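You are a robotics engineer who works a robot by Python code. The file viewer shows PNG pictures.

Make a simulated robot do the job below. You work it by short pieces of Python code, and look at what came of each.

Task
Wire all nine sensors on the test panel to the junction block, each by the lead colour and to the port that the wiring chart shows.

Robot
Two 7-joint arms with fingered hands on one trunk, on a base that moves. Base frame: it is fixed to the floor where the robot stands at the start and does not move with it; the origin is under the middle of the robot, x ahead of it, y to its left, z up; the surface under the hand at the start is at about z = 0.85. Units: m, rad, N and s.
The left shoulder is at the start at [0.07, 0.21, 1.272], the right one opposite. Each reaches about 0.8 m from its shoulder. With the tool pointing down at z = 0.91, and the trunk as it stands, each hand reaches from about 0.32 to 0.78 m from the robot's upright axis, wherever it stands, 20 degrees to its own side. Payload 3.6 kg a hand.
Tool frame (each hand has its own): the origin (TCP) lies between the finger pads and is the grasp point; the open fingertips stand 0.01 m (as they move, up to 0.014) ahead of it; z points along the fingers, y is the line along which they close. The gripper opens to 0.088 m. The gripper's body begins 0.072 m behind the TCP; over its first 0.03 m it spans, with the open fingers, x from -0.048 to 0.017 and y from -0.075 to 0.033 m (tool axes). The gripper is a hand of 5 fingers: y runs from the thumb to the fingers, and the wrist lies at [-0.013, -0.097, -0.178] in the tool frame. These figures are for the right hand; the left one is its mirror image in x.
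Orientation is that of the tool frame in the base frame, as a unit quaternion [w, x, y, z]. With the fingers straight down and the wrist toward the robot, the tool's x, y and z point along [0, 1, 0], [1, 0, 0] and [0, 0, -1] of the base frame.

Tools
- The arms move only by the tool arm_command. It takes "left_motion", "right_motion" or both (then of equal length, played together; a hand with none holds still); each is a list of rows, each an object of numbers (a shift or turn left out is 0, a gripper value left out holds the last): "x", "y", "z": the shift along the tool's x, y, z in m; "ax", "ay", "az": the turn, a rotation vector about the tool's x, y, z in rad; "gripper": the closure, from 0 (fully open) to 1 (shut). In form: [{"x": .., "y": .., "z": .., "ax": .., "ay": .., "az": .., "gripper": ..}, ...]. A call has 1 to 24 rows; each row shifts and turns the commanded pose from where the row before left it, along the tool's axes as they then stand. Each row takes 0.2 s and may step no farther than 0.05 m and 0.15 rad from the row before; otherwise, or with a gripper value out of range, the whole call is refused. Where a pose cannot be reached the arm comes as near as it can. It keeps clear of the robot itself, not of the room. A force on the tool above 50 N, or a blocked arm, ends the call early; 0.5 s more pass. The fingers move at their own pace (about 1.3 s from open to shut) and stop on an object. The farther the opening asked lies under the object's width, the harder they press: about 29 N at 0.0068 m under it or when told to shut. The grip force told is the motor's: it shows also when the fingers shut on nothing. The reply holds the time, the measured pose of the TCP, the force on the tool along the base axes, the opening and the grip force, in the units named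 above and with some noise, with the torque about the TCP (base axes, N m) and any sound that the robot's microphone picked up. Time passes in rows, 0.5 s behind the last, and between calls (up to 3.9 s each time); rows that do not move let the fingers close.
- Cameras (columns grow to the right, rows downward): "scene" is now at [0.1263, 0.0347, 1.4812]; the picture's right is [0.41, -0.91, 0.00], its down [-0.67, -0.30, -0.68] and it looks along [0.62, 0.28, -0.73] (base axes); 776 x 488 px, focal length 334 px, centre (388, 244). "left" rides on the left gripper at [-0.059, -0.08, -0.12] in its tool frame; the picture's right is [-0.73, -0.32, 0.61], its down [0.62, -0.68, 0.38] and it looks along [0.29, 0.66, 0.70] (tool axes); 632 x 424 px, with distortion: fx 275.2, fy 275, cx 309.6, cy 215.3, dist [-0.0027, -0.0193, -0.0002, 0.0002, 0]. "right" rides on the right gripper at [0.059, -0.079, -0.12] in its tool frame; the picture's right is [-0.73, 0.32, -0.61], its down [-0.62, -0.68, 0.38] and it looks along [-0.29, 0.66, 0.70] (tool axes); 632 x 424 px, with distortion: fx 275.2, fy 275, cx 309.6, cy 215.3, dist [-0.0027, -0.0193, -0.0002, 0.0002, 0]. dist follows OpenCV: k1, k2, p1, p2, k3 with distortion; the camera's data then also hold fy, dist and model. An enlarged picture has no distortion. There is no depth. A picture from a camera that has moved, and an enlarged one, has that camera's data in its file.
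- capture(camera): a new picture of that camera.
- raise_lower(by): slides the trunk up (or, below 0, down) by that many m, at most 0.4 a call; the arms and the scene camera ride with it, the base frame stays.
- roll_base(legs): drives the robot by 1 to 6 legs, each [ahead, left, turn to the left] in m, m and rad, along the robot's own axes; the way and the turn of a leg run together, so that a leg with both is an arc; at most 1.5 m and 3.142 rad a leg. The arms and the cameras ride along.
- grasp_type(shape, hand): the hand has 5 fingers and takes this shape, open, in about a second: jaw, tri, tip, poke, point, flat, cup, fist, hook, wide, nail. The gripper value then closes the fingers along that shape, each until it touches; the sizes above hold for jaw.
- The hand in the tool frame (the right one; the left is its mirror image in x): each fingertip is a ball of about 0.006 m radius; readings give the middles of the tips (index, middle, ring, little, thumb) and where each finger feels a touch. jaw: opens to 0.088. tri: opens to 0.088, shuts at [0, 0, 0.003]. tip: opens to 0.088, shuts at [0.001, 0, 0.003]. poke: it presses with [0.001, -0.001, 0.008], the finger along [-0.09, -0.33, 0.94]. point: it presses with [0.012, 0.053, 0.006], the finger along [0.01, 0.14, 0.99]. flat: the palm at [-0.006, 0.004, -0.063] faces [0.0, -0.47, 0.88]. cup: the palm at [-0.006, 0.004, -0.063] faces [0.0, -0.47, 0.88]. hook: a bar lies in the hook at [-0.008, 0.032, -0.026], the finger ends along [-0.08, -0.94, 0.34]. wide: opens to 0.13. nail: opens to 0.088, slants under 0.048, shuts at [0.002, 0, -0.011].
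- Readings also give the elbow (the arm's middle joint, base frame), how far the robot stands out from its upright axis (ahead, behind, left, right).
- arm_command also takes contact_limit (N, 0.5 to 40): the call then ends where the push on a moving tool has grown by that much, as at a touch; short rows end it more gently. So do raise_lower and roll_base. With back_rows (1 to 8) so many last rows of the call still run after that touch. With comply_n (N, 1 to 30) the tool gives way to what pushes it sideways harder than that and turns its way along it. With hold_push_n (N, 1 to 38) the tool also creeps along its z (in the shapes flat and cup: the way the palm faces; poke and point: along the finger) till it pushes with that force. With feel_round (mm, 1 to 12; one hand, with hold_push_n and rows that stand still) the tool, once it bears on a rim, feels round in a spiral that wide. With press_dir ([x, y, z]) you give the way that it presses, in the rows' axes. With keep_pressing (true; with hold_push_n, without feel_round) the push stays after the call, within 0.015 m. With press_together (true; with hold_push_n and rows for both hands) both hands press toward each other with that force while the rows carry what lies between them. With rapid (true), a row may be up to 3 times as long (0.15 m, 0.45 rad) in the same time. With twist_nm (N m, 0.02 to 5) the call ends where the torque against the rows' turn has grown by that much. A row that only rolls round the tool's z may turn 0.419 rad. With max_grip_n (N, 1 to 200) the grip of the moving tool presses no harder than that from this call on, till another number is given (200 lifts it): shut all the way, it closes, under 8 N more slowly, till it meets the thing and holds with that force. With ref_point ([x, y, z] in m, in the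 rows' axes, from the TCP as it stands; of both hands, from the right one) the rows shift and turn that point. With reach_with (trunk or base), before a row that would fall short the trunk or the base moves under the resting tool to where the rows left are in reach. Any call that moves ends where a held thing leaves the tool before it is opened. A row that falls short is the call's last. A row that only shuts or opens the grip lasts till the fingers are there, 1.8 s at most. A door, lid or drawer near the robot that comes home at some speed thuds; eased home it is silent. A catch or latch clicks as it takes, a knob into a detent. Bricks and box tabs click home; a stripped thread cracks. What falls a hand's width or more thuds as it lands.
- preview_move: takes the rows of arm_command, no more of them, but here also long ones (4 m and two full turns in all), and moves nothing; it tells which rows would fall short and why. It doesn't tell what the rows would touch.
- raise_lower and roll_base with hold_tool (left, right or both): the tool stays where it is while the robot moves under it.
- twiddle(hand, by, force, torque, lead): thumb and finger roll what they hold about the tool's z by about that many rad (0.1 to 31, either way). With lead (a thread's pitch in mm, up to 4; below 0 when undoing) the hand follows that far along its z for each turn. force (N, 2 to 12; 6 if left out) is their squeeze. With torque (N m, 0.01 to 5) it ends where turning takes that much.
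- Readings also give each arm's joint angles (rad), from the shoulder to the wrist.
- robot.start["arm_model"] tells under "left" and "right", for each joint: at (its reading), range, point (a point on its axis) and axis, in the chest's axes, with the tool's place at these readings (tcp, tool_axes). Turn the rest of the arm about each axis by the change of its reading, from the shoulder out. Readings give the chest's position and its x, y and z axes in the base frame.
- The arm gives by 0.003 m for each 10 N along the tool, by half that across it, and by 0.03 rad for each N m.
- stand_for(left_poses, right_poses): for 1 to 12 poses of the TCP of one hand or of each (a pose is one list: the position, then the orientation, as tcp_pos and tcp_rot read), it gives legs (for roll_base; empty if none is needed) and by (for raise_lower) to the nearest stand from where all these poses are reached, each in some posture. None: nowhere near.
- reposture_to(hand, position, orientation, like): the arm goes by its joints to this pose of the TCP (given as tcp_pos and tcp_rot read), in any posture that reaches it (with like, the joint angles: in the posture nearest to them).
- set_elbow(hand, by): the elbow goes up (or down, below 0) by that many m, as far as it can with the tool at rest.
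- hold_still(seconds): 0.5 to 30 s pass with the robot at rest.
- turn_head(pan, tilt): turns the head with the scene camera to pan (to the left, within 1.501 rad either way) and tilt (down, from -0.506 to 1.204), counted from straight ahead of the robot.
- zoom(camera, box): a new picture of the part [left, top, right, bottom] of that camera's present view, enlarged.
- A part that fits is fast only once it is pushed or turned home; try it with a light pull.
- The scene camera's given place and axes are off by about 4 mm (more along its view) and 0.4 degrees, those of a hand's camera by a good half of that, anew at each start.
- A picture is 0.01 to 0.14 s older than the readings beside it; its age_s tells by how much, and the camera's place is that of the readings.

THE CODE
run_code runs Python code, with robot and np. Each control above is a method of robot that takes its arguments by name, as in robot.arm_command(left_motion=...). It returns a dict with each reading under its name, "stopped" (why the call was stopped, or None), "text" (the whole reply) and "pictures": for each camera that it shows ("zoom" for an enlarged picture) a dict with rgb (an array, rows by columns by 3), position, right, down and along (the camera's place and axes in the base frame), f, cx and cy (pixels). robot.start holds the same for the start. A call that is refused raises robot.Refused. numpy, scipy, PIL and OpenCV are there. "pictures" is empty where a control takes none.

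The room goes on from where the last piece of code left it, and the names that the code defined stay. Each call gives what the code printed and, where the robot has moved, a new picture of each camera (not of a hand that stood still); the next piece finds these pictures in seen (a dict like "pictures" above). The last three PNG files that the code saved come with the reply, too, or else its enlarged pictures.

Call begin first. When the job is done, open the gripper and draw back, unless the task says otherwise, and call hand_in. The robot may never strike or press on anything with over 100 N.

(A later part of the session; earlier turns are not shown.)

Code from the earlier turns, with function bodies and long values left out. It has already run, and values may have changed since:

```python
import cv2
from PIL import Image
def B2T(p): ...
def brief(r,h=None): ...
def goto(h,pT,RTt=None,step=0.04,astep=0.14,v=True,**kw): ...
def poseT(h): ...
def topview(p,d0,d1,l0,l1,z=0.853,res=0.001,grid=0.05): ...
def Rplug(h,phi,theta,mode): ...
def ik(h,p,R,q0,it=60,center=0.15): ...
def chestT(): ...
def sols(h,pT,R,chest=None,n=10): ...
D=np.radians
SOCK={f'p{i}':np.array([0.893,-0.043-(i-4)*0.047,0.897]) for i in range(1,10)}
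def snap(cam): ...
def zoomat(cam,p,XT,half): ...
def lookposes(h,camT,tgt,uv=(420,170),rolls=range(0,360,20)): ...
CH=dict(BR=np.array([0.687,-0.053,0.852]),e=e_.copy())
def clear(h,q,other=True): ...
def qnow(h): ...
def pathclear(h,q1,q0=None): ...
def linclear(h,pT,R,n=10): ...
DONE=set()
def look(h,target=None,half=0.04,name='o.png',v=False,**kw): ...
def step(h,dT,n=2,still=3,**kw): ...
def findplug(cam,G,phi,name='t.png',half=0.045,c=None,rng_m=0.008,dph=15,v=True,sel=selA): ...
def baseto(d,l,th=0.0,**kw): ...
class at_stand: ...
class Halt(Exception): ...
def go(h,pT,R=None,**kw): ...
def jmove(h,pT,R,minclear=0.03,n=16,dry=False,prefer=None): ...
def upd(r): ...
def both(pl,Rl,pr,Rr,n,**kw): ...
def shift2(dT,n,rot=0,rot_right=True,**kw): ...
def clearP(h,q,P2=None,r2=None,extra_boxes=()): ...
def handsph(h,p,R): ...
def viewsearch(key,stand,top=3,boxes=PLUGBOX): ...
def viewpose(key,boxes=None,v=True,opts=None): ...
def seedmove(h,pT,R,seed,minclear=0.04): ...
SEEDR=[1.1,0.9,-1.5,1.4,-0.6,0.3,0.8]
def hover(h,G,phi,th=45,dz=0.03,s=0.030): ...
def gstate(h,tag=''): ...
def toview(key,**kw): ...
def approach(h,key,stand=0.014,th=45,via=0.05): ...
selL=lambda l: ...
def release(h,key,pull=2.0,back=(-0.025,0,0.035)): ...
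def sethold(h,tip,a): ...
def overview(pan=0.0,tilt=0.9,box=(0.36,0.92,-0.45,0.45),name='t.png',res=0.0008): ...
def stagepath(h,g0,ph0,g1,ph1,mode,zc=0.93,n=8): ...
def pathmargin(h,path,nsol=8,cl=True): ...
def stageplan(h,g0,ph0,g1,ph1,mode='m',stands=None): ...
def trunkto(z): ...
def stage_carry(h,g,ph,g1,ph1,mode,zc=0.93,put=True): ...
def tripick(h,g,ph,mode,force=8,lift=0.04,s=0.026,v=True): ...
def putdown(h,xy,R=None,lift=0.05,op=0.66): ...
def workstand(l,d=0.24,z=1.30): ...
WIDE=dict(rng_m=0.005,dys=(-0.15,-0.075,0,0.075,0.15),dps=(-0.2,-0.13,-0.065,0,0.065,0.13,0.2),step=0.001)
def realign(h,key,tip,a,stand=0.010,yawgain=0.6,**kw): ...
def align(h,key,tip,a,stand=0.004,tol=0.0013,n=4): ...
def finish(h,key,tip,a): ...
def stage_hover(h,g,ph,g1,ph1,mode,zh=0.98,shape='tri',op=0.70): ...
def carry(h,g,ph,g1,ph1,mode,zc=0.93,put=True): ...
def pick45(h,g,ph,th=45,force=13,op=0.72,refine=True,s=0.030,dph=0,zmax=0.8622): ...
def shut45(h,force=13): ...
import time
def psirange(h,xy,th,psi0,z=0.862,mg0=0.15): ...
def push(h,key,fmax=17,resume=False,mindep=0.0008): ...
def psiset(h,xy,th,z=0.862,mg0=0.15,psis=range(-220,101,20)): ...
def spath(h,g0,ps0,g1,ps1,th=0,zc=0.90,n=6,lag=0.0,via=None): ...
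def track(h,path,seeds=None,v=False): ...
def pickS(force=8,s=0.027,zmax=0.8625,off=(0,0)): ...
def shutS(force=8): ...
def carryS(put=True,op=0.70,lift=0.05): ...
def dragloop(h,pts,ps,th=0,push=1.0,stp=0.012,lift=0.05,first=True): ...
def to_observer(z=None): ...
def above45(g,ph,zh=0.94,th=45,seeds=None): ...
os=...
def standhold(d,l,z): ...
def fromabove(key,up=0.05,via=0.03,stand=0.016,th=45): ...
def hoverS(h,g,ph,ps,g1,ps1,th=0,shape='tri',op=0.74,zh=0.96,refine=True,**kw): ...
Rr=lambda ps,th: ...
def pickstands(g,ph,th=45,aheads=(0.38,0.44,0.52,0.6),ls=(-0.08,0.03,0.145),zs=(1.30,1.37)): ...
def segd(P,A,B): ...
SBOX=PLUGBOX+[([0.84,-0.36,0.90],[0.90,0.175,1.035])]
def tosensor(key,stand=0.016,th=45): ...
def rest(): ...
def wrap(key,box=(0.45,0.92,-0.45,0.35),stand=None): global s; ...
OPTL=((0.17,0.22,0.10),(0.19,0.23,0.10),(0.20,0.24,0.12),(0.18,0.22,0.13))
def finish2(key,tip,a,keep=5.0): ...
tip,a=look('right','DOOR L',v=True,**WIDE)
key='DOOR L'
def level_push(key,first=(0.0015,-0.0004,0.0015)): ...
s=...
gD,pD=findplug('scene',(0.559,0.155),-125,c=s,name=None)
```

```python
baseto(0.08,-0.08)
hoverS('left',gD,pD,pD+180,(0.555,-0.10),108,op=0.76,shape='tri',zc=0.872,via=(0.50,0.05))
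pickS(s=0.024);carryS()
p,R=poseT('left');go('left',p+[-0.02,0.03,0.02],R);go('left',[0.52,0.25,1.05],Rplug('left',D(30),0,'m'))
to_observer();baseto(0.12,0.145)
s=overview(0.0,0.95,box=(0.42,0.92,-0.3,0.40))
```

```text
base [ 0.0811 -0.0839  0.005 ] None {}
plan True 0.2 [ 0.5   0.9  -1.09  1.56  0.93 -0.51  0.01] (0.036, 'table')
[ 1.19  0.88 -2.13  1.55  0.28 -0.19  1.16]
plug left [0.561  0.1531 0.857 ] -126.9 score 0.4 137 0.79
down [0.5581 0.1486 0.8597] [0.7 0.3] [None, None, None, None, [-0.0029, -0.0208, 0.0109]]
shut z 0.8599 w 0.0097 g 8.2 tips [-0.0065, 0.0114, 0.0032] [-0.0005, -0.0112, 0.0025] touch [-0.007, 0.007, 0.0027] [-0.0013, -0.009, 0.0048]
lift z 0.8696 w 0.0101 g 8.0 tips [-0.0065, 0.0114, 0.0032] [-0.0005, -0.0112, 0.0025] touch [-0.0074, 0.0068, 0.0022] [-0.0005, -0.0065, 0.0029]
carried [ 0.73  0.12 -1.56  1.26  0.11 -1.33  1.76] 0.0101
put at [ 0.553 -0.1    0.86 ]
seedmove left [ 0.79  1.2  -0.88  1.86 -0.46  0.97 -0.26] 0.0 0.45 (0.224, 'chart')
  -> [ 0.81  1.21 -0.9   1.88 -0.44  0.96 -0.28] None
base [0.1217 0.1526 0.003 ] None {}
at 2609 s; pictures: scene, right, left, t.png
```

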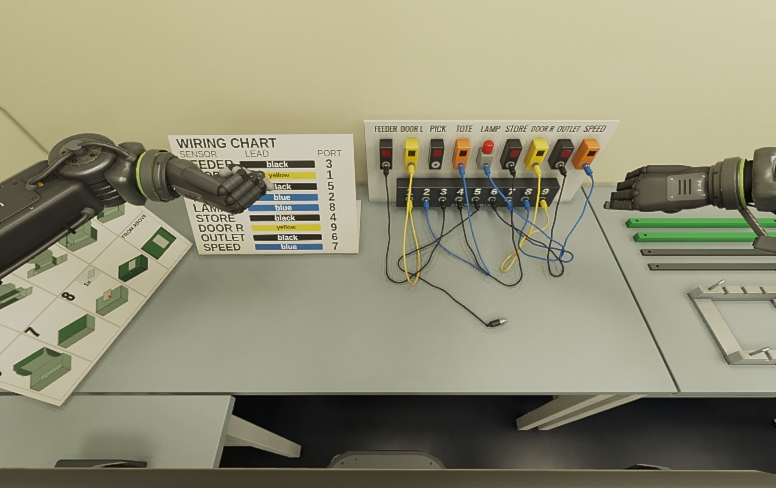

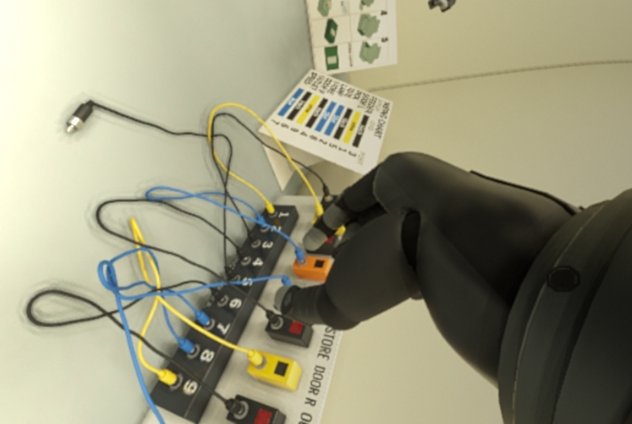

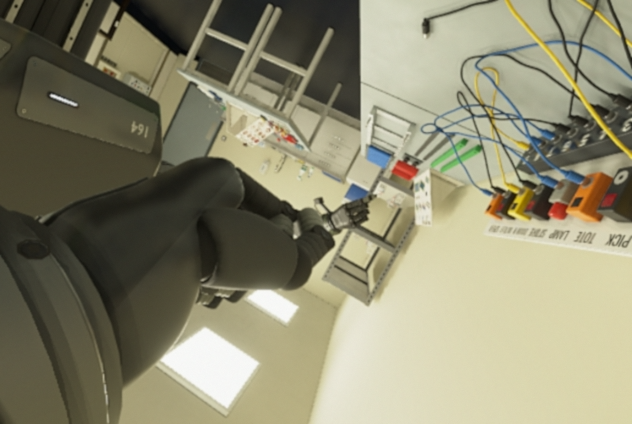

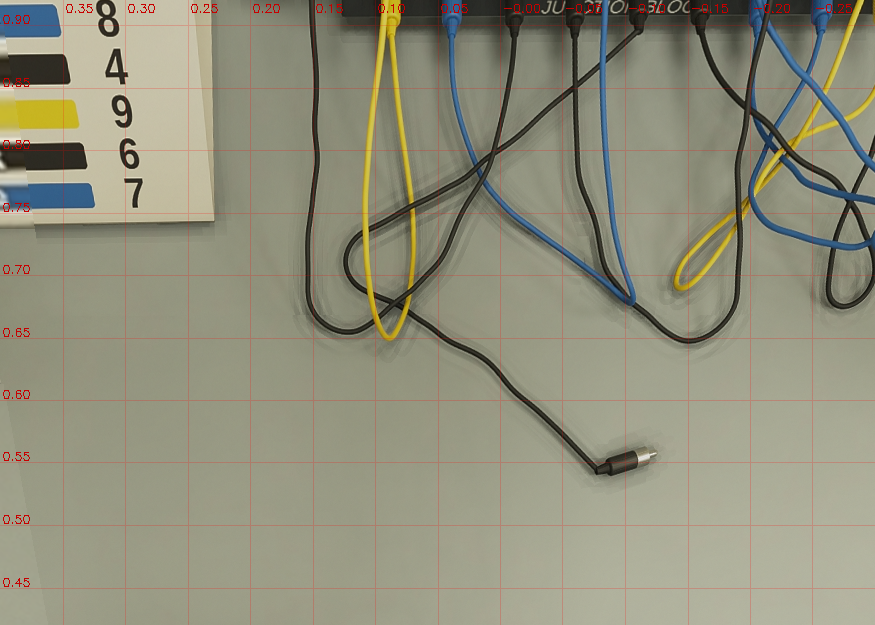

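```python
g,ph=findplug('scene',(0.55,-0.097),-73,c=s,name=None)
go('right',[0.57,-0.14,1.08],Rr(-20,45))
above45(g,ph,zh=0.92,seeds=[SEEDR,[0.3,0.2,-0.8,1.5,-0.6,-0.9,0.2]]);pick45('right',g,ph)
p,R0=poseT('right');go('right',[0.54,-0.15,0.875],Rr(-65,45),step=0.008);go('right',[0.57,-0.10,0.95],Rr(-35,45),step=0.01,astep=0.08)
go('right',[0.62,-0.02,1.04],Rr(0,45),step=0.012,astep=0.08);go('right',[0.72,0.03,1.06],Rr(0,45),step=0.012);gstate('right')
standhold(0.22,0.145,1.385)
go('right',[0.80,0.032,1.05],Rr(0,45),step=0.01)
tosensor('PICK');toview('PICK',boxes=SBOX,opts=((0.11,0.23,0.09),(0.14,0.22,0.09),(0.15,0.23,0.08))+OPTL)
upd(robot.hold_still(seconds=1.0));tip,a=look('right','PICK',v=True,**WIDE);print(np.round((tip-poseT('right')[0])@a,4));os.remove('t.png')
```

```text
plug scene [ 0.5484 -0.0962  0.857 ] -72.9 score 0.6 161 0.85
pick plan 0.33 [-0.17  0.36 -0.47  1.86 -0.66 -1.08  0.21] (0.024, 'table')
[ 0.38  0.77 -1.28  1.87 -0.39 -1.41  0.8 ] (0.084, 'table')
plug right [ 0.5496 -0.0955  0.8568] -71.1 score 0.55 162 0.74
down [ 0.5489 -0.0927  0.8586] [-0.   0.8] [[0.0018, 0.0207, 0.0098], [0.0019, -0.0224, 0.0091]]
shut z 0.8592 w 0.0065 g 13.4 tips [0.0004, 0.009, 0.0036] [-0.0003, -0.011, 0.0021] touch [0.0001, 0.0073, 0.0049] [-0.0001, -0.0073, 0.0019]
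lift z 0.8696 w 0.0051 g 5.7 tips [0.0004, 0.009, 0.0036] [-0.0005, -0.0128, 0.0029] touch [0.0007, 0.0055, 0.0046] [-0.0004, -0.0068, 0.0028]
 z 1.061 w 0.0051 g 6.0 tips [0.0004, 0.009, 0.0036] [0.0003, -0.0121, 0.0036] touch [0.0015, 0.0056, 0.0043] [0.0017, -0.0068, 0.0031]
base [0.2137 0.1443 0.006 ] None
at PICK z 1.0243 w 0.0051 g 5.8 tips [0.0004, 0.009, 0.0036] [0.0003, -0.0121, 0.0036] touch [0.0007, 0.0056, 0.004] [0.001, -0.0073, 0.0025]
[ 1.38  0.64 -2.02  1.41  0.62 -0.02 -0.15] (0.046, 'sens')
view PICK (0.11, 0.23, 0.09) (480, 180) 120 [0.808 0.112 1.145] [ 0.9  0.5 -1.1  1.4 -0.8  0.7 -0. ] 0.75 (0.069, 'chart')
 reg right [] [0. 0. 0.] [0. 0. 0.]
 reg left ['PICK', 'PICK'] [-0.3 -0.1 -0.2] [ 0.01  0.03 -0.05]
fit s=0.49 yaw,pitch [-2.5 -2.1] 139 0.63 moved [ 0.2 -1.6 -3.3]
tip-socket mm [-16.1  -3.4  -5.3]
0.0326
at 2650 s; pictures: scene, right, left, o.png
```

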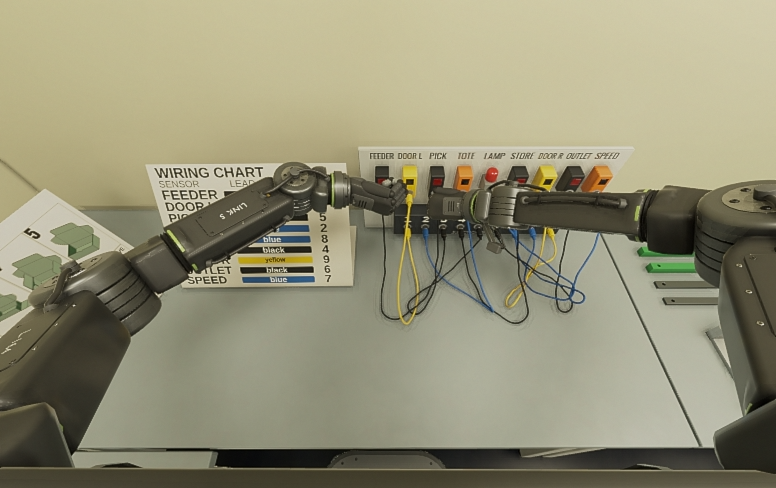

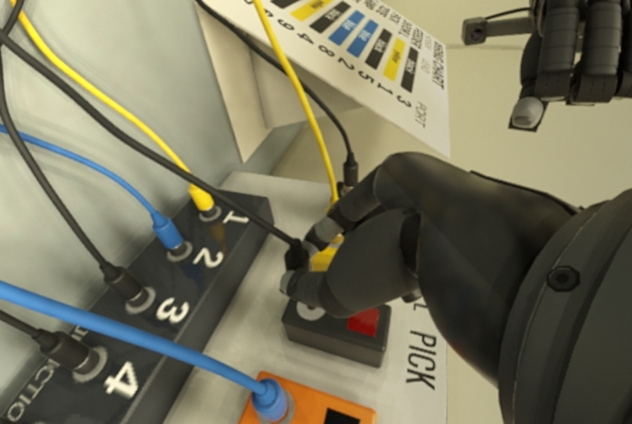

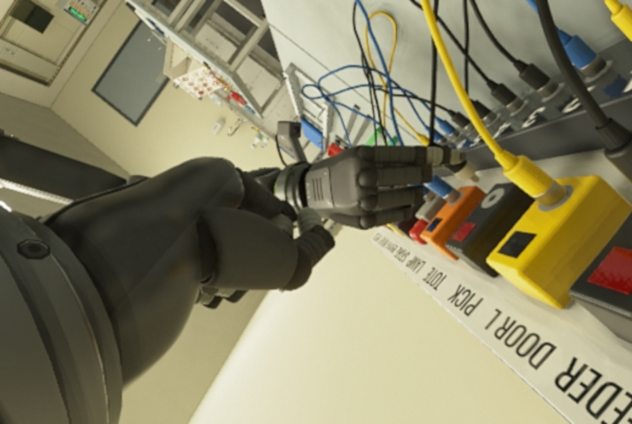

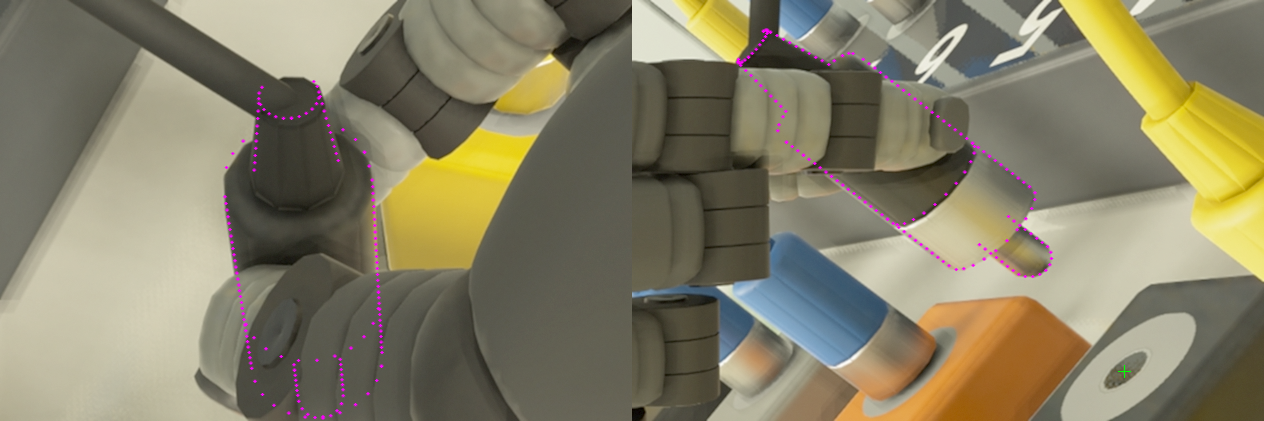

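```python
wrap('PICK',box=(0.55,0.95,-0.42,0.30));print(sorted(DONE),len(DONE))
```

```text
fit s=0.62 yaw,pitch [-0.3  1.3] 144 0.66 moved [-0.2  0.1 -0.5]
tip-socket mm [-4.6  0.9  0.7]
fit s=0.47 yaw,pitch [-1.2 -4.3] 140 0.66 moved [-1.  -1.4 -2.3]
tip-socket mm [4.4 0.6 0.2]
fit s=0.50 yaw,pitch [-0.9 -3.9] 131 0.66 moved [ 0.1 -0.2  0.4]
tip-socket mm [ 6.5  0.6 -0.5]
push [(1.4, -1.6, 5.6), (1.8, -3.1, 13.3), (3.1, -4.7, 13.2), (5.4, -7.6, 12.7), (4.9, -9.1, 12.7), (6.4, -12.3, 13.2), (8.7, -11.6, 13.2, 'snap')] Flat [ 0. -0.] snap True
pull [[-2.9, 0.3, -0.0], [1.1, 0.3, 0.3], [4.8, 0.6, 0.3]] None
seated PICK depth mm [10.8 -1.7  0.8] [0.3 1.4] 222 0.72
['DOOR L', 'DOOR R', 'FEEDER', 'LAMP', 'OUTLET', 'PICK', 'SPEED', 'STORE', 'TOTE', 'p1', 'p2', 'p3', 'p4', 'p5', 'p6', 'p7', 'p8', 'p9'] 18
at 2680 s; pictures: scene, right, left, o2.png, t.png
```

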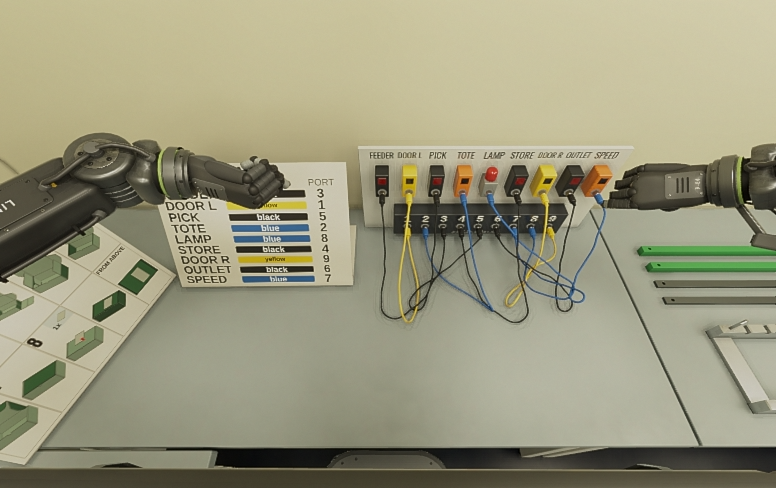

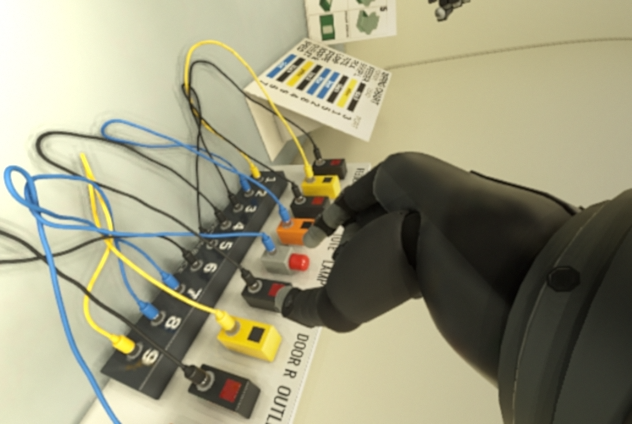

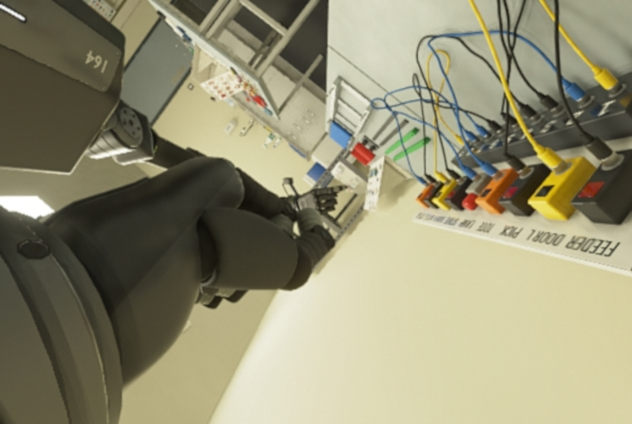

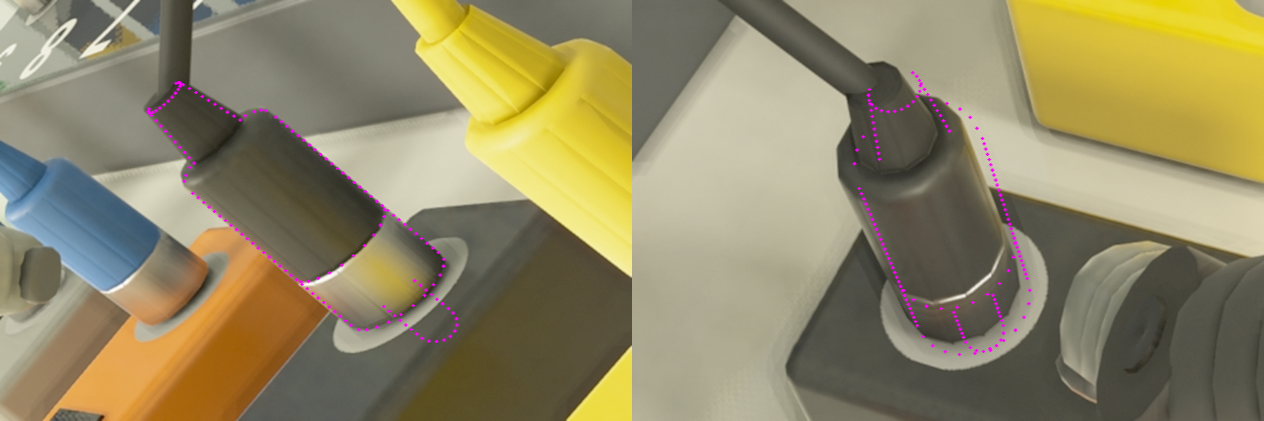

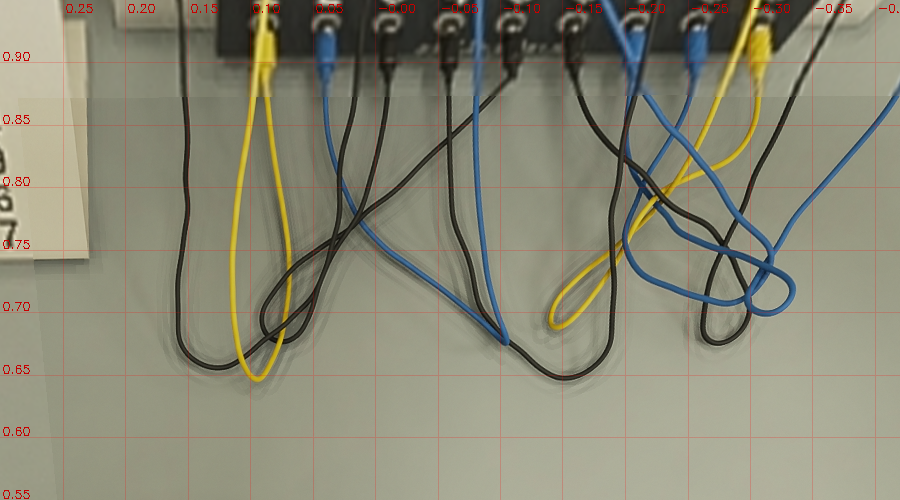

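```python
def camsearch(h,cam,tgt,uvs=((420,130),(200,130),(480,180),(310,100),(150,250)),minc=0.04):
    out=[];c,Rc=chestT();uvs=uvs if h=='left' else [(632-u,v) for u,v in uvs]
    for uv in uvs:
        for a_,p,R in lookposes(h,np.array(cam),np.array(tgt),uv,range(0,360,30)):
            for sd in (SEEDR,[0.5,0.5,-0.8,1.4,1.2,-0.6,-1.0]):
                q,er,mg,_=ik(h,Rc.T@(p-c),Rc.T@R,np.array(sd,float),it=25,center=0.05)
                if er>0.002 or mg<0.15: continue
                cl=clearP(h,q,None,None,SBOX+[([0.64,-0.36,0.85],[0.86,0.18,1.0])])
                if cl[0]>minc: out.append((round(float(mg),2),cl,uv,a_,p,R,q))
    return sorted(out,key=lambda o:-o[0])
t0=time.time()
for h,cam,tgt in [('right',(0.875,-0.12,1.25),(0.89,-0.12,1.0)),('right',(0.875,-0.46,1.16),(0.89,-0.2,0.97))]:
    o=camsearch(h,cam,tgt);print(cam,len(o))
    for x in o[:3]: print('  ',x[:4],x[4].round(3),x[6].round(2))
print(time.time()-t0)
```

```text
(0.875, -0.12, 1.25) 4
   (0.31, (0.043, 'panel'), (212, 130), 60) [ 0.907 -0.041  1.12 ] [ 1.58  0.42 -1.88  0.94 -1.33  1.1   0.46]
   (0.25, (0.067, 'panel'), (212, 130), 30) [ 0.864 -0.039  1.118] [ 1.57  0.57 -1.83  1.16 -1.35  1.16 -0.01]
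   (0.25, (0.052, 'box1'), (322, 100), 0) [ 0.831 -0.051  1.118] [ 1.32  0.76 -1.48  1.18 -1.33  1.16 -1.27]
(0.875, -0.46, 1.16) 0
7.725887060165405
at 2680 s; pictures: none, as the robot has not moved
```

```python
import inspect
print(CH)
brief() if callable(brief) and brief.__code__.co_argcount==0 else None
```

```text
{'BR': array([0.743, 0.232, 0.852]), 'e': array([ 0.014, -1.   ,  0.   ])}
at 2680 s; pictures: none, as the robot has not moved
```

```python
s=overview(0.0,0.95,box=(0.36,0.98,-0.45,0.70),res=0.001)
Image.fromarray(s['rgb']).resize((1552,976),Image.LANCZOS).save('s.png')
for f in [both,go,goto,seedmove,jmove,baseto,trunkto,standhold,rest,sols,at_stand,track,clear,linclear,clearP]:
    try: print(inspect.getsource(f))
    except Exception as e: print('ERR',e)
```

```text
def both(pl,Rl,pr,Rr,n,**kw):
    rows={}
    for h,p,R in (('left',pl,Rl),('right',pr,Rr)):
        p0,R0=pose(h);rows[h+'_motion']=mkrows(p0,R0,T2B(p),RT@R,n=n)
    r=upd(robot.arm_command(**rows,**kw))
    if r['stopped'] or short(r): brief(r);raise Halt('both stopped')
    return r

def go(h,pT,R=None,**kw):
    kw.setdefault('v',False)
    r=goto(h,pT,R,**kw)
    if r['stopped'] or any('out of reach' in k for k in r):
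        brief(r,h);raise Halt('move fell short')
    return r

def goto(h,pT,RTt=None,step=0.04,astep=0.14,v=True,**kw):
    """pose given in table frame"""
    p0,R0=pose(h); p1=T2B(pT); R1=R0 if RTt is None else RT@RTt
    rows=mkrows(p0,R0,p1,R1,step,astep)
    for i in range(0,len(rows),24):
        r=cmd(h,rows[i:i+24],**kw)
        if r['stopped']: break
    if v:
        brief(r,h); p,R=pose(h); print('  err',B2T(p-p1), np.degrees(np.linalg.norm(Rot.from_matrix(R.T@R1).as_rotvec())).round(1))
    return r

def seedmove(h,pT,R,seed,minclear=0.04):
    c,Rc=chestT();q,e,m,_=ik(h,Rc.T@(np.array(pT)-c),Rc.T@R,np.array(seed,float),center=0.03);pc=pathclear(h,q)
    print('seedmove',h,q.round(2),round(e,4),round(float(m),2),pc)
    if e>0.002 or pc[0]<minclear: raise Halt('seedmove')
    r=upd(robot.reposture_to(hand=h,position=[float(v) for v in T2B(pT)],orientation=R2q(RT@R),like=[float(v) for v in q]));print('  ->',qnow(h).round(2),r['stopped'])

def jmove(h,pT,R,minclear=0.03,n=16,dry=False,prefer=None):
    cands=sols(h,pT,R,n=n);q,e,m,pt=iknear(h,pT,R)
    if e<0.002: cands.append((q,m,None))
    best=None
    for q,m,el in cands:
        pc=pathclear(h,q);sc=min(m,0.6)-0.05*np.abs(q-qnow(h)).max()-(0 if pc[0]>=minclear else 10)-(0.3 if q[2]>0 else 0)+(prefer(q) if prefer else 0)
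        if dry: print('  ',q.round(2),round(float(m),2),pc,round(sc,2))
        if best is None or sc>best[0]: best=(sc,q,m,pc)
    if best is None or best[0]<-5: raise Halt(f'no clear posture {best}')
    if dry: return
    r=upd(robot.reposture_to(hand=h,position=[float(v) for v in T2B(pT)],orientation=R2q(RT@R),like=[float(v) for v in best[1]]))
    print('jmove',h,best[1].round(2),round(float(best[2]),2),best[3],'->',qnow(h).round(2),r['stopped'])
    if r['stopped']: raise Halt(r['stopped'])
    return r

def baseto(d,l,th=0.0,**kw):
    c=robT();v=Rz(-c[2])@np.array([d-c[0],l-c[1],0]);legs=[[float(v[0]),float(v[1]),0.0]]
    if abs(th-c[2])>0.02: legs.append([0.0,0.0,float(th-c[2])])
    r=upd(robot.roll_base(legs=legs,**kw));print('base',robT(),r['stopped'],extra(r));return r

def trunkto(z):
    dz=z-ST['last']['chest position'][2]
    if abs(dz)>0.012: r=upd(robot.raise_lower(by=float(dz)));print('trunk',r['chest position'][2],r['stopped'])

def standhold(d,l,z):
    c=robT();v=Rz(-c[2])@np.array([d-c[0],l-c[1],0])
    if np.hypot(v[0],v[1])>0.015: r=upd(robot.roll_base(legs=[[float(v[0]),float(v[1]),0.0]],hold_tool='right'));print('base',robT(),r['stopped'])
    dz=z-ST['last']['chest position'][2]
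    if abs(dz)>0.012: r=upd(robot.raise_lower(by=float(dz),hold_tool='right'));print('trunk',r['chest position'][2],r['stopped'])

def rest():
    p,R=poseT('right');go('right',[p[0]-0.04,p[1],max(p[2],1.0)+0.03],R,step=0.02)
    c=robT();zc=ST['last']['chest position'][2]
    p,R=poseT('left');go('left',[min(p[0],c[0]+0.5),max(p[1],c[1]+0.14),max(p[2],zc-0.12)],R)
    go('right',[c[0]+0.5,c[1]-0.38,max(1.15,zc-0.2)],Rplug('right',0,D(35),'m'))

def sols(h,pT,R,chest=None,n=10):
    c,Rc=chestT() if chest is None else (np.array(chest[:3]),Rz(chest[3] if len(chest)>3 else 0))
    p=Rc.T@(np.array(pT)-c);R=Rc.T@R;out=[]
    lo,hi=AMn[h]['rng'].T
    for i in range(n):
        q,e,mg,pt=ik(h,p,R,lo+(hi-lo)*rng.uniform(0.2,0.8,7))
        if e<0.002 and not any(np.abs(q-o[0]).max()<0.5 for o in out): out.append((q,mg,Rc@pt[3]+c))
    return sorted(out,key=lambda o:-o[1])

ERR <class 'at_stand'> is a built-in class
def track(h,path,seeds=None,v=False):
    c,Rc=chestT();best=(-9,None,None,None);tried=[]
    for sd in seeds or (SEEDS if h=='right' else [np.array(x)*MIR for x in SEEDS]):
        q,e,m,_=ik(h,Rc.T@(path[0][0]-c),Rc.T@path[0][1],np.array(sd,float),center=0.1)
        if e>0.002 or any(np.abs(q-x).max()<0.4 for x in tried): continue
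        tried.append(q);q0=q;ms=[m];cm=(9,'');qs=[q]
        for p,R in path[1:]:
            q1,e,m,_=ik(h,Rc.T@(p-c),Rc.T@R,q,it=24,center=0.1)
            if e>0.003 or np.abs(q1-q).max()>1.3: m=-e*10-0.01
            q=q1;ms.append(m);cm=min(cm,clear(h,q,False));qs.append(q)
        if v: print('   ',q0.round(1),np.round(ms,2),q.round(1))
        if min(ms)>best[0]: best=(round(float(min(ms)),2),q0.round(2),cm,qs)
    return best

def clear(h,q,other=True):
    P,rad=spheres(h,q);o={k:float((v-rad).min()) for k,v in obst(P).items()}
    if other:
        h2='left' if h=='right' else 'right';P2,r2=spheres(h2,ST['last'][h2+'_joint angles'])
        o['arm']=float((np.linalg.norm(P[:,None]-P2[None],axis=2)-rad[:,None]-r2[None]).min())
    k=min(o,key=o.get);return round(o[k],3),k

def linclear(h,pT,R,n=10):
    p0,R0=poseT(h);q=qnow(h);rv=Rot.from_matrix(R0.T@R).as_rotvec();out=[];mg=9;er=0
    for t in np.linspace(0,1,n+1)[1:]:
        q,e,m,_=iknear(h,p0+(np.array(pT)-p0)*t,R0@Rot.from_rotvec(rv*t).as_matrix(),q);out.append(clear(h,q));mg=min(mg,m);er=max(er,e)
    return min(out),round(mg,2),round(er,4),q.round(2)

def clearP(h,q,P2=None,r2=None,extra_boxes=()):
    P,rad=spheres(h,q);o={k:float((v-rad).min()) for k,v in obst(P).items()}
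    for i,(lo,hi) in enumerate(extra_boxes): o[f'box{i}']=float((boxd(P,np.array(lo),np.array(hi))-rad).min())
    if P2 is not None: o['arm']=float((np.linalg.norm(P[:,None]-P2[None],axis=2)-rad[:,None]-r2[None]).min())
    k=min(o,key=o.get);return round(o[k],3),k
at 2680 s; pictures: t.png, s.png
```

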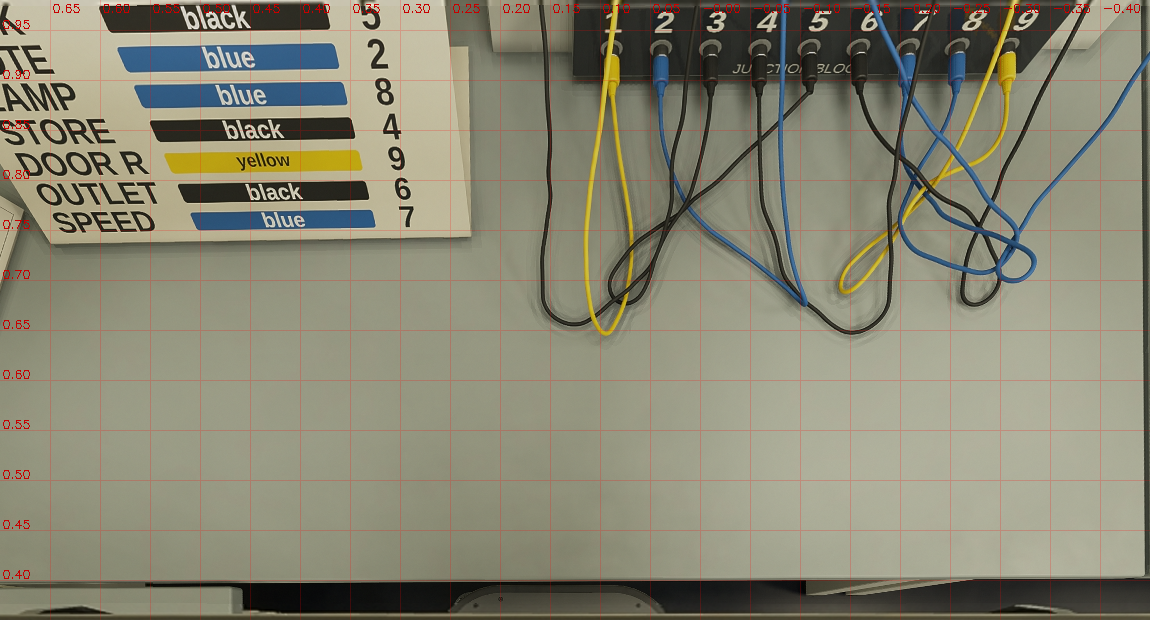

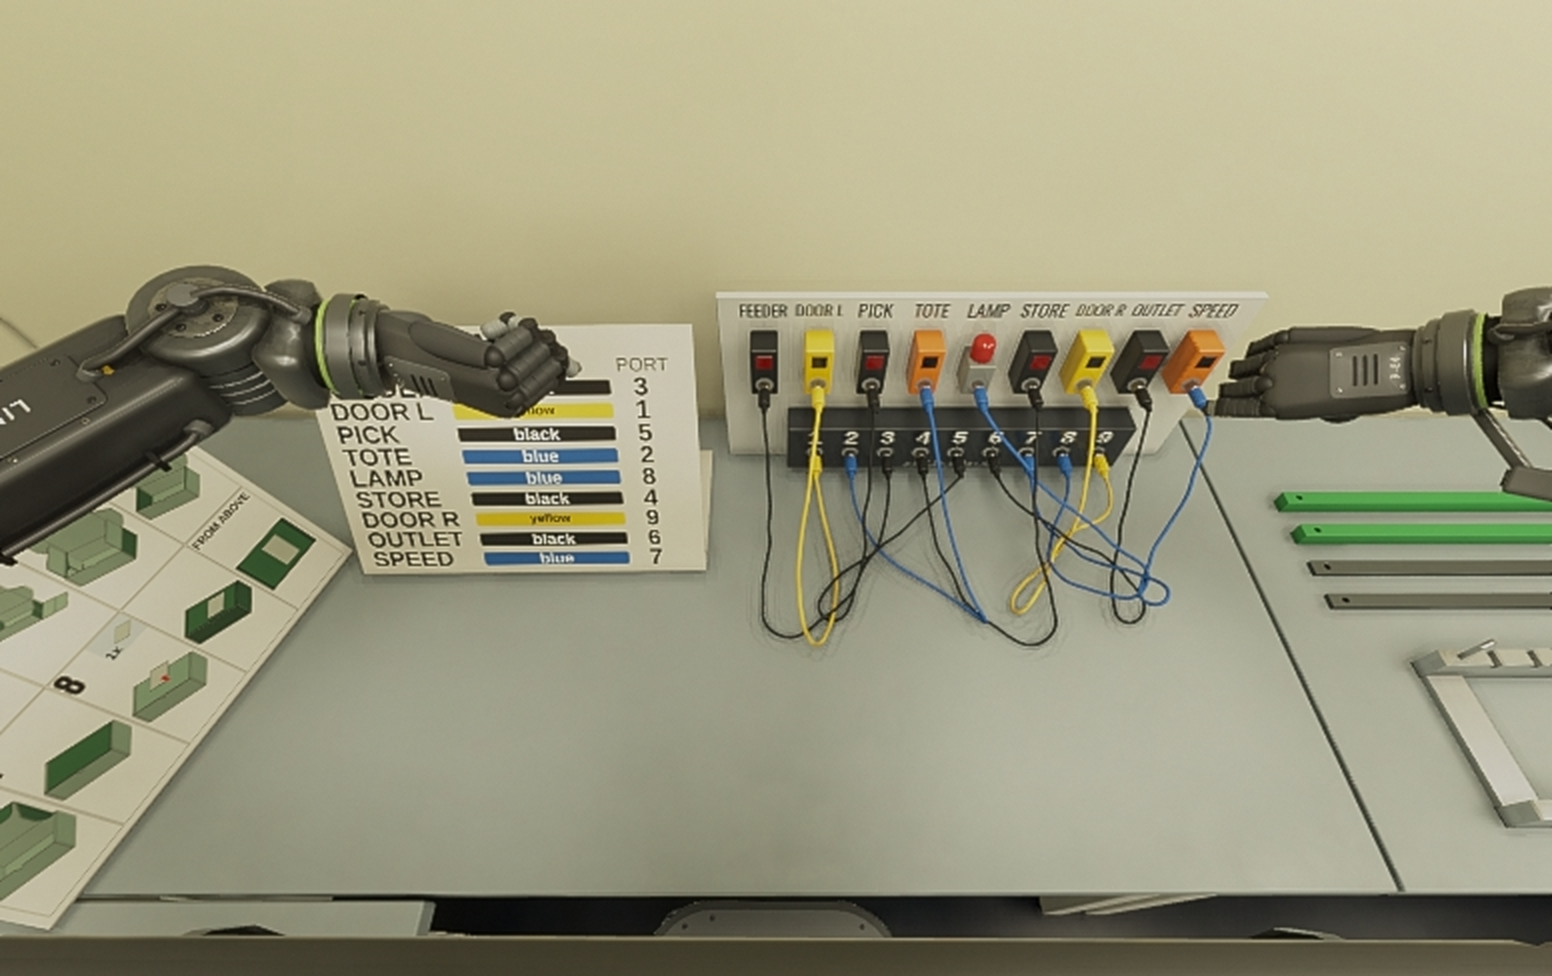

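```python
for i,b in enumerate([(360,140,520,330),(480,140,640,330)]):
    z=robot.zoom(camera='scene',box=list(b))['pictures']['zoom']
    print(z['rgb'].shape)
    Image.fromarray(z['rgb']).resize((z['rgb'].shape[1]*2,z['rgb'].shape[0]*2),Image.LANCZOS).save(f'z{i}.png')
```

```text
(488, 776, 3)
(488, 776, 3)
at 2680 s; pictures: z0.png, z1.png
```

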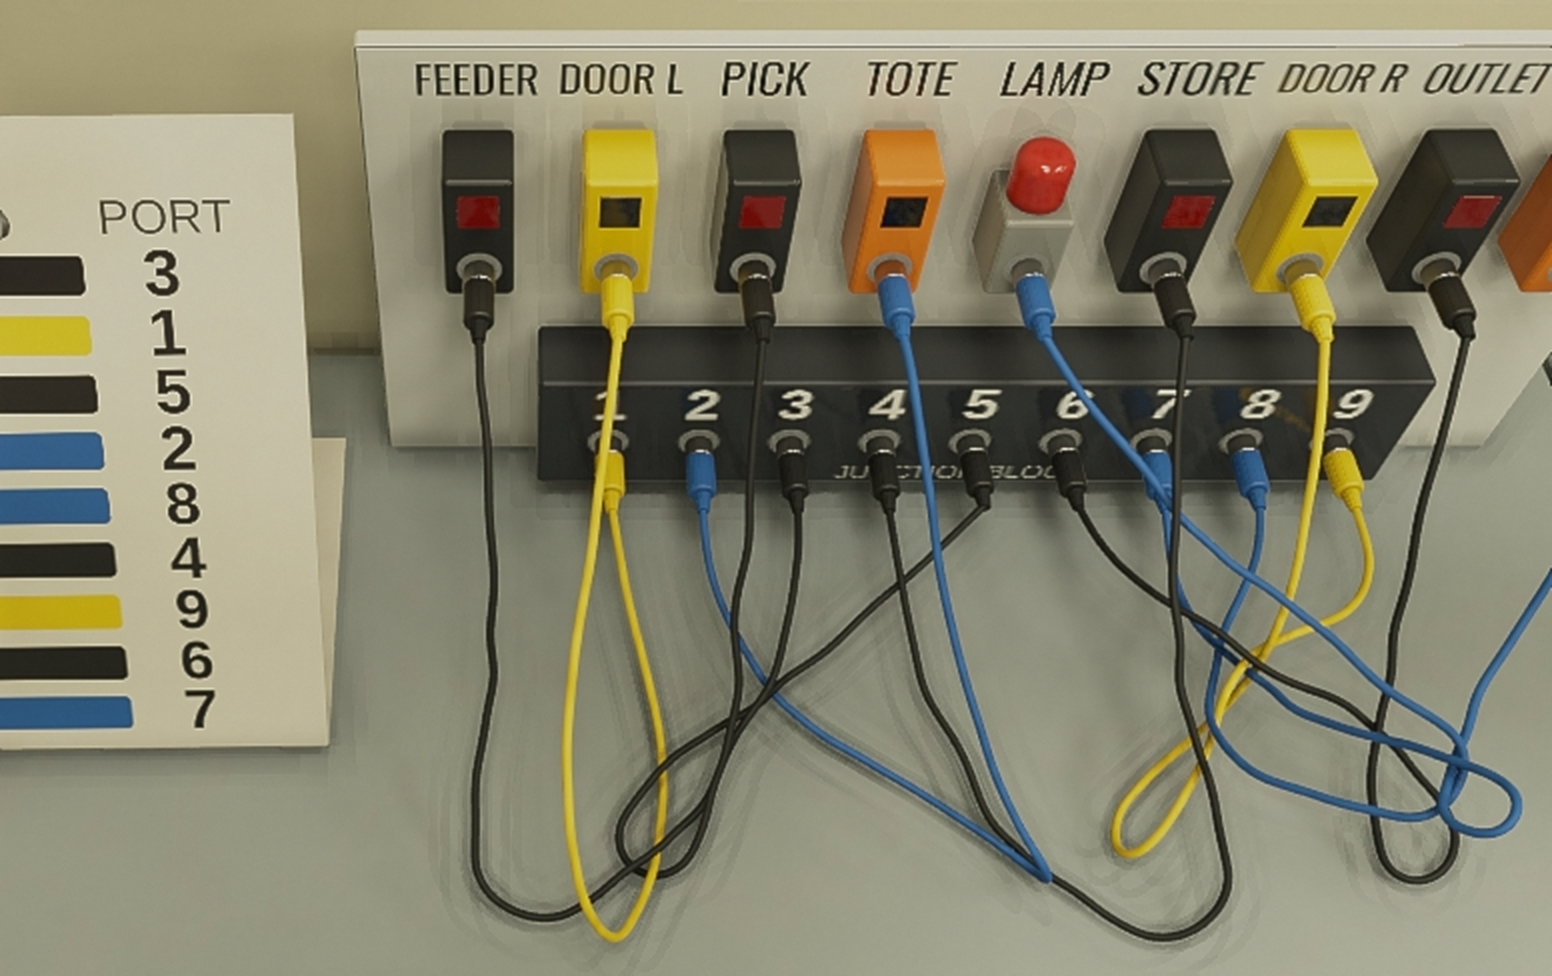

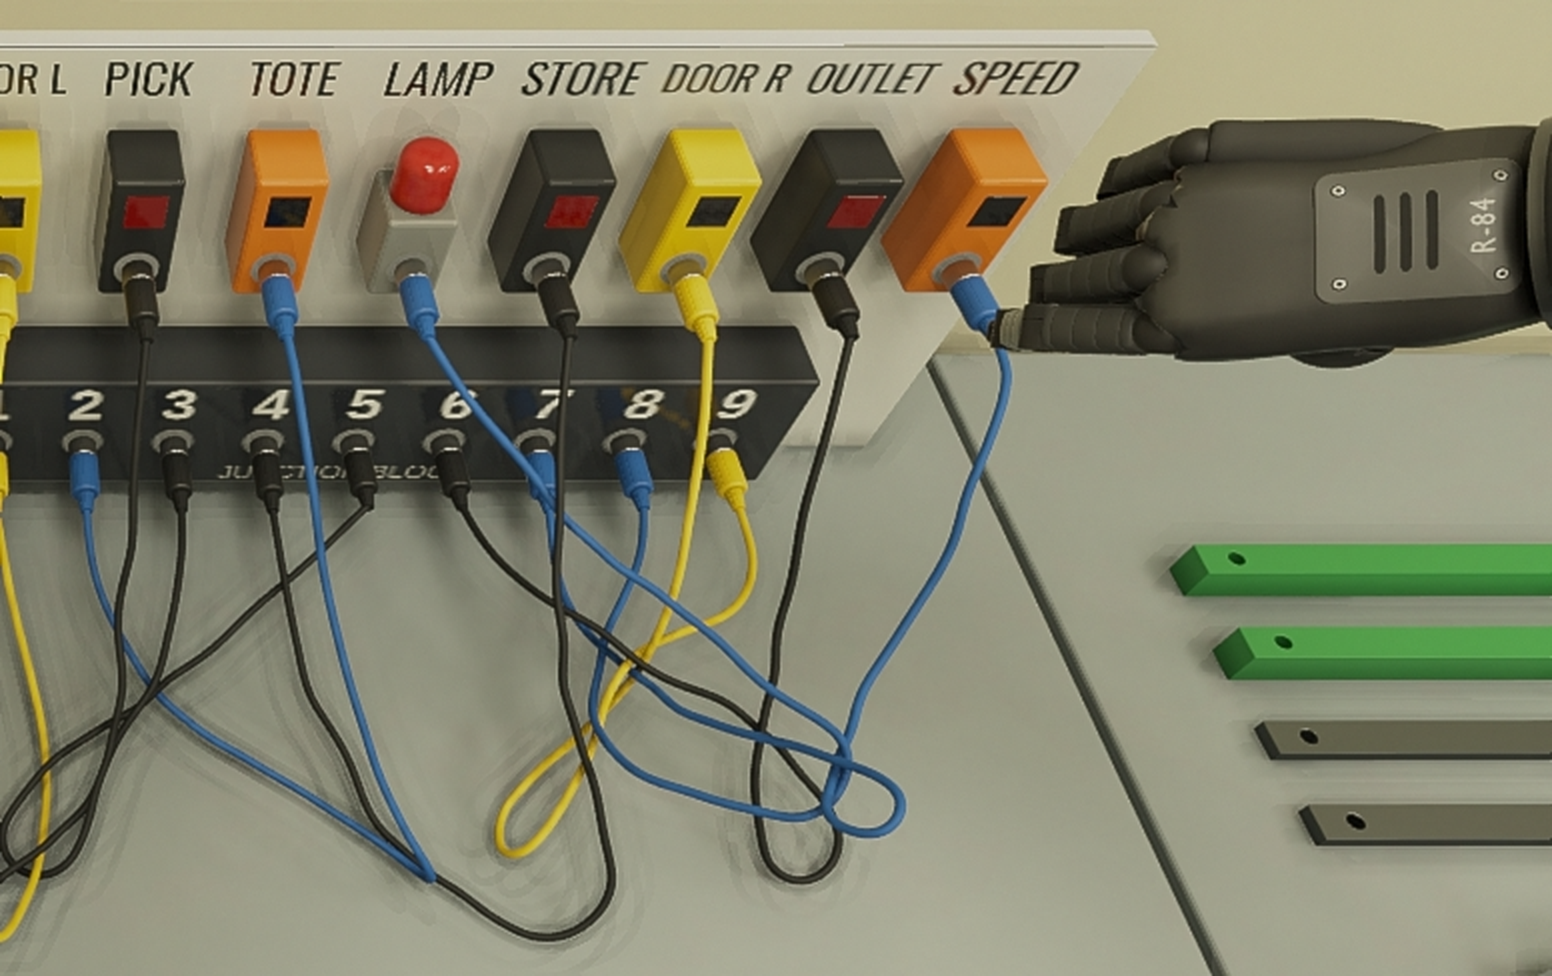

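```python
oo=camsearch('right',(0.875,-0.12,1.25),(0.89,-0.12,1.0))
for o in oo[:6]: print(o[0],o[1],o[2],o[3],o[4].round(3),o[6].round(2),pathclear('right',o[6]))
print(qnow('right').round(2))
```

```text
0.31 (0.043, 'panel') (212, 130) 60 [ 0.907 -0.041  1.12 ] [ 1.58  0.42 -1.88  0.94 -1.33  1.1   0.46] (0.043, 'panel')
0.25 (0.067, 'panel') (212, 130) 30 [ 0.864 -0.039  1.118] [ 1.57  0.57 -1.83  1.16 -1.35  1.16 -0.01] (0.067, 'panel')
0.25 (0.052, 'box1') (322, 100) 0 [ 0.831 -0.051  1.118] [ 1.32  0.76 -1.48  1.18 -1.33  1.16 -1.27] (0.052, 'sens')
0.15 (0.075, 'box1') (212, 130) 0 [ 0.826 -0.06   1.115] [ 1.56  0.68 -1.81  1.23 -1.34  1.26 -0.56] (0.081, 'wall')
[ 2.28  1.49 -2.47  1.75 -0.81  0.78  1.22]
at 2680 s; pictures: none, as the robot has not moved
```

```python
o=oo[1]
seedmove('right',o[4],o[5],o[6])
c=snap('right')
Image.fromarray(c['rgb']).resize((1264,848),Image.LANCZOS).save('s.png')
print(list(SOCK.keys()), B2T(c['position']).round(3))
```

```text
seedmove right [ 1.57  0.57 -1.84  1.16 -1.34  1.16 -0.01] 0.0 0.25 (0.067, 'panel')
  -> [ 1.58  0.59 -1.83  1.19 -1.35  1.17  0.  ] None
['p1', 'p2', 'p3', 'p4', 'p5', 'p6', 'p7', 'p8', 'p9', 'FEEDER', 'DOOR L', 'PICK', 'TOTE', 'LAMP', 'STORE', 'DOOR R', 'OUTLET', 'SPEED'] [ 0.876 -0.12   1.25 ]
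at 2682 s; pictures: scene, right, s.png
```

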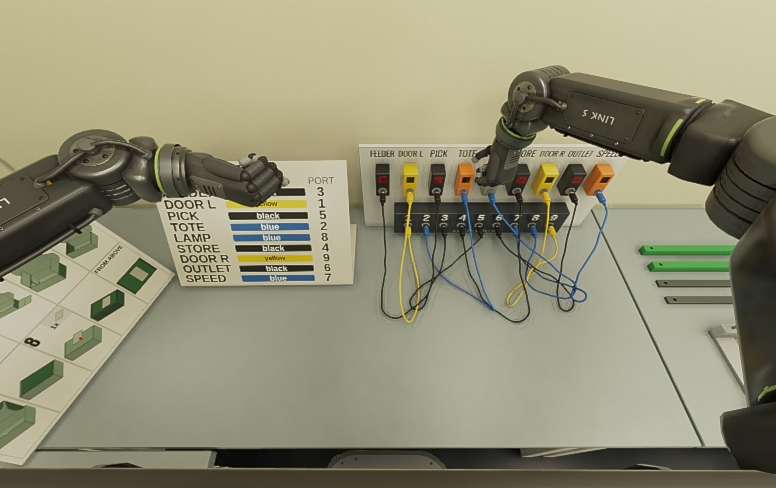

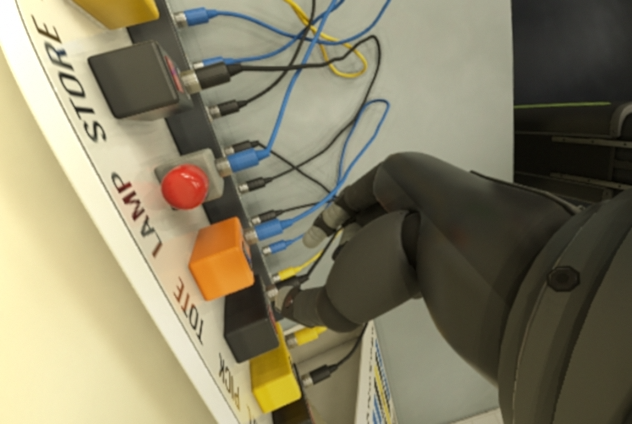

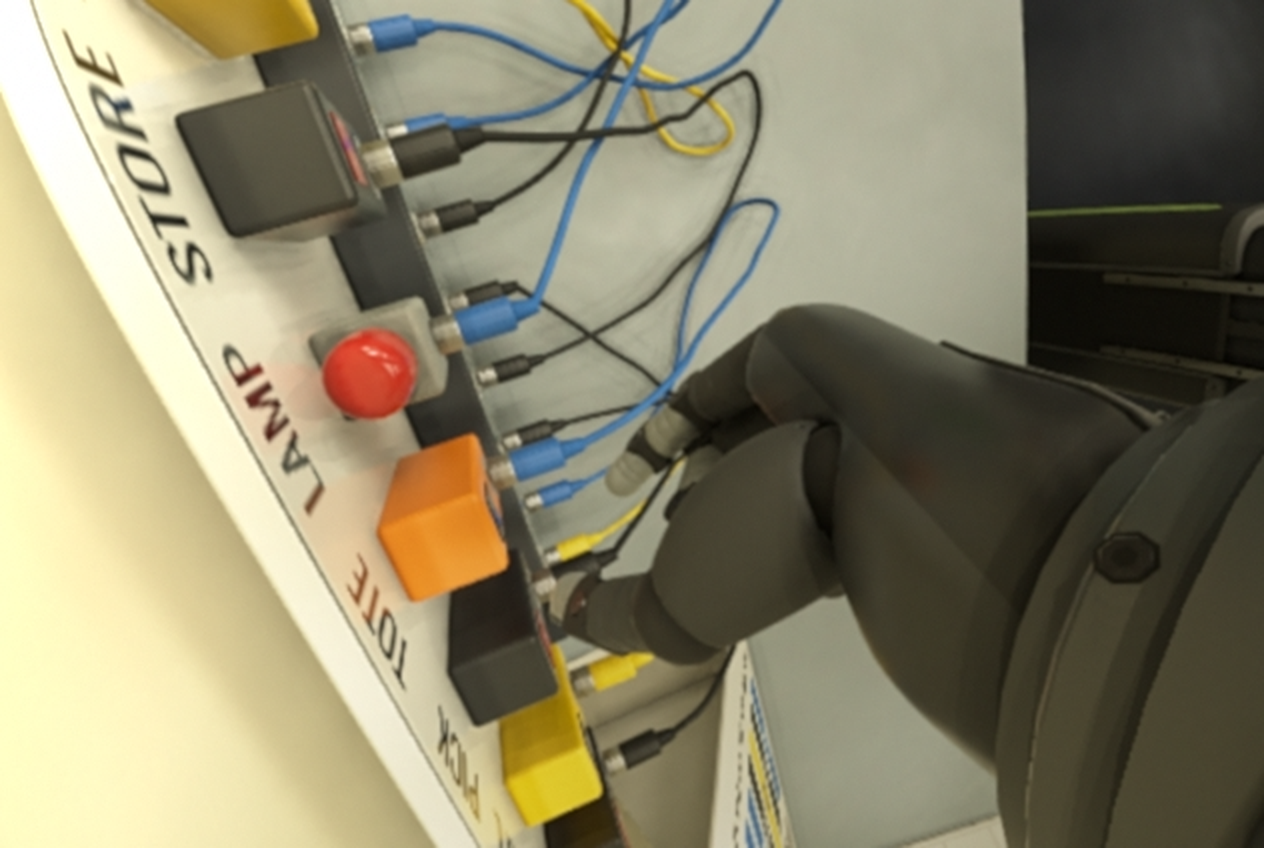

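```python
def edgecrops(cam,keys,name='e.png'):
    c=snap(cam);ims=[]
    for k in keys:
        X=SOCK[k];z=zoomat(cam,c,X-[0.01,0,0],0.03)
        if z is None: continue
        # rectify to the horizontal plane through the socket axis
        t=topview(z,X[0]-0.04,X[0]+0.015,X[1]-0.016,X[1]+0.016,z=X[2],res=0.00013,grid=0).copy()
        cv2.putText(t,k,(4,16),0,0.55,(255,0,0),2);ims.append(t[:420,:244])
    rows=[np.hstack(ims[i:i+6]+[np.zeros_like(ims[0])]*(6-len(ims[i:i+6]))) for i in range(0,len(ims),6)]
    Image.fromarray(np.vstack(rows)).save(name)
edgecrops('right',['FEEDER','DOOR L','PICK','TOTE','LAMP','STORE'],'e.png')
edgecrops('right',['p1','p2','p3','p4','p5','p6','p7','p8'],'f.png')
```

```text
at 2682 s; pictures: e.png, f.png
```

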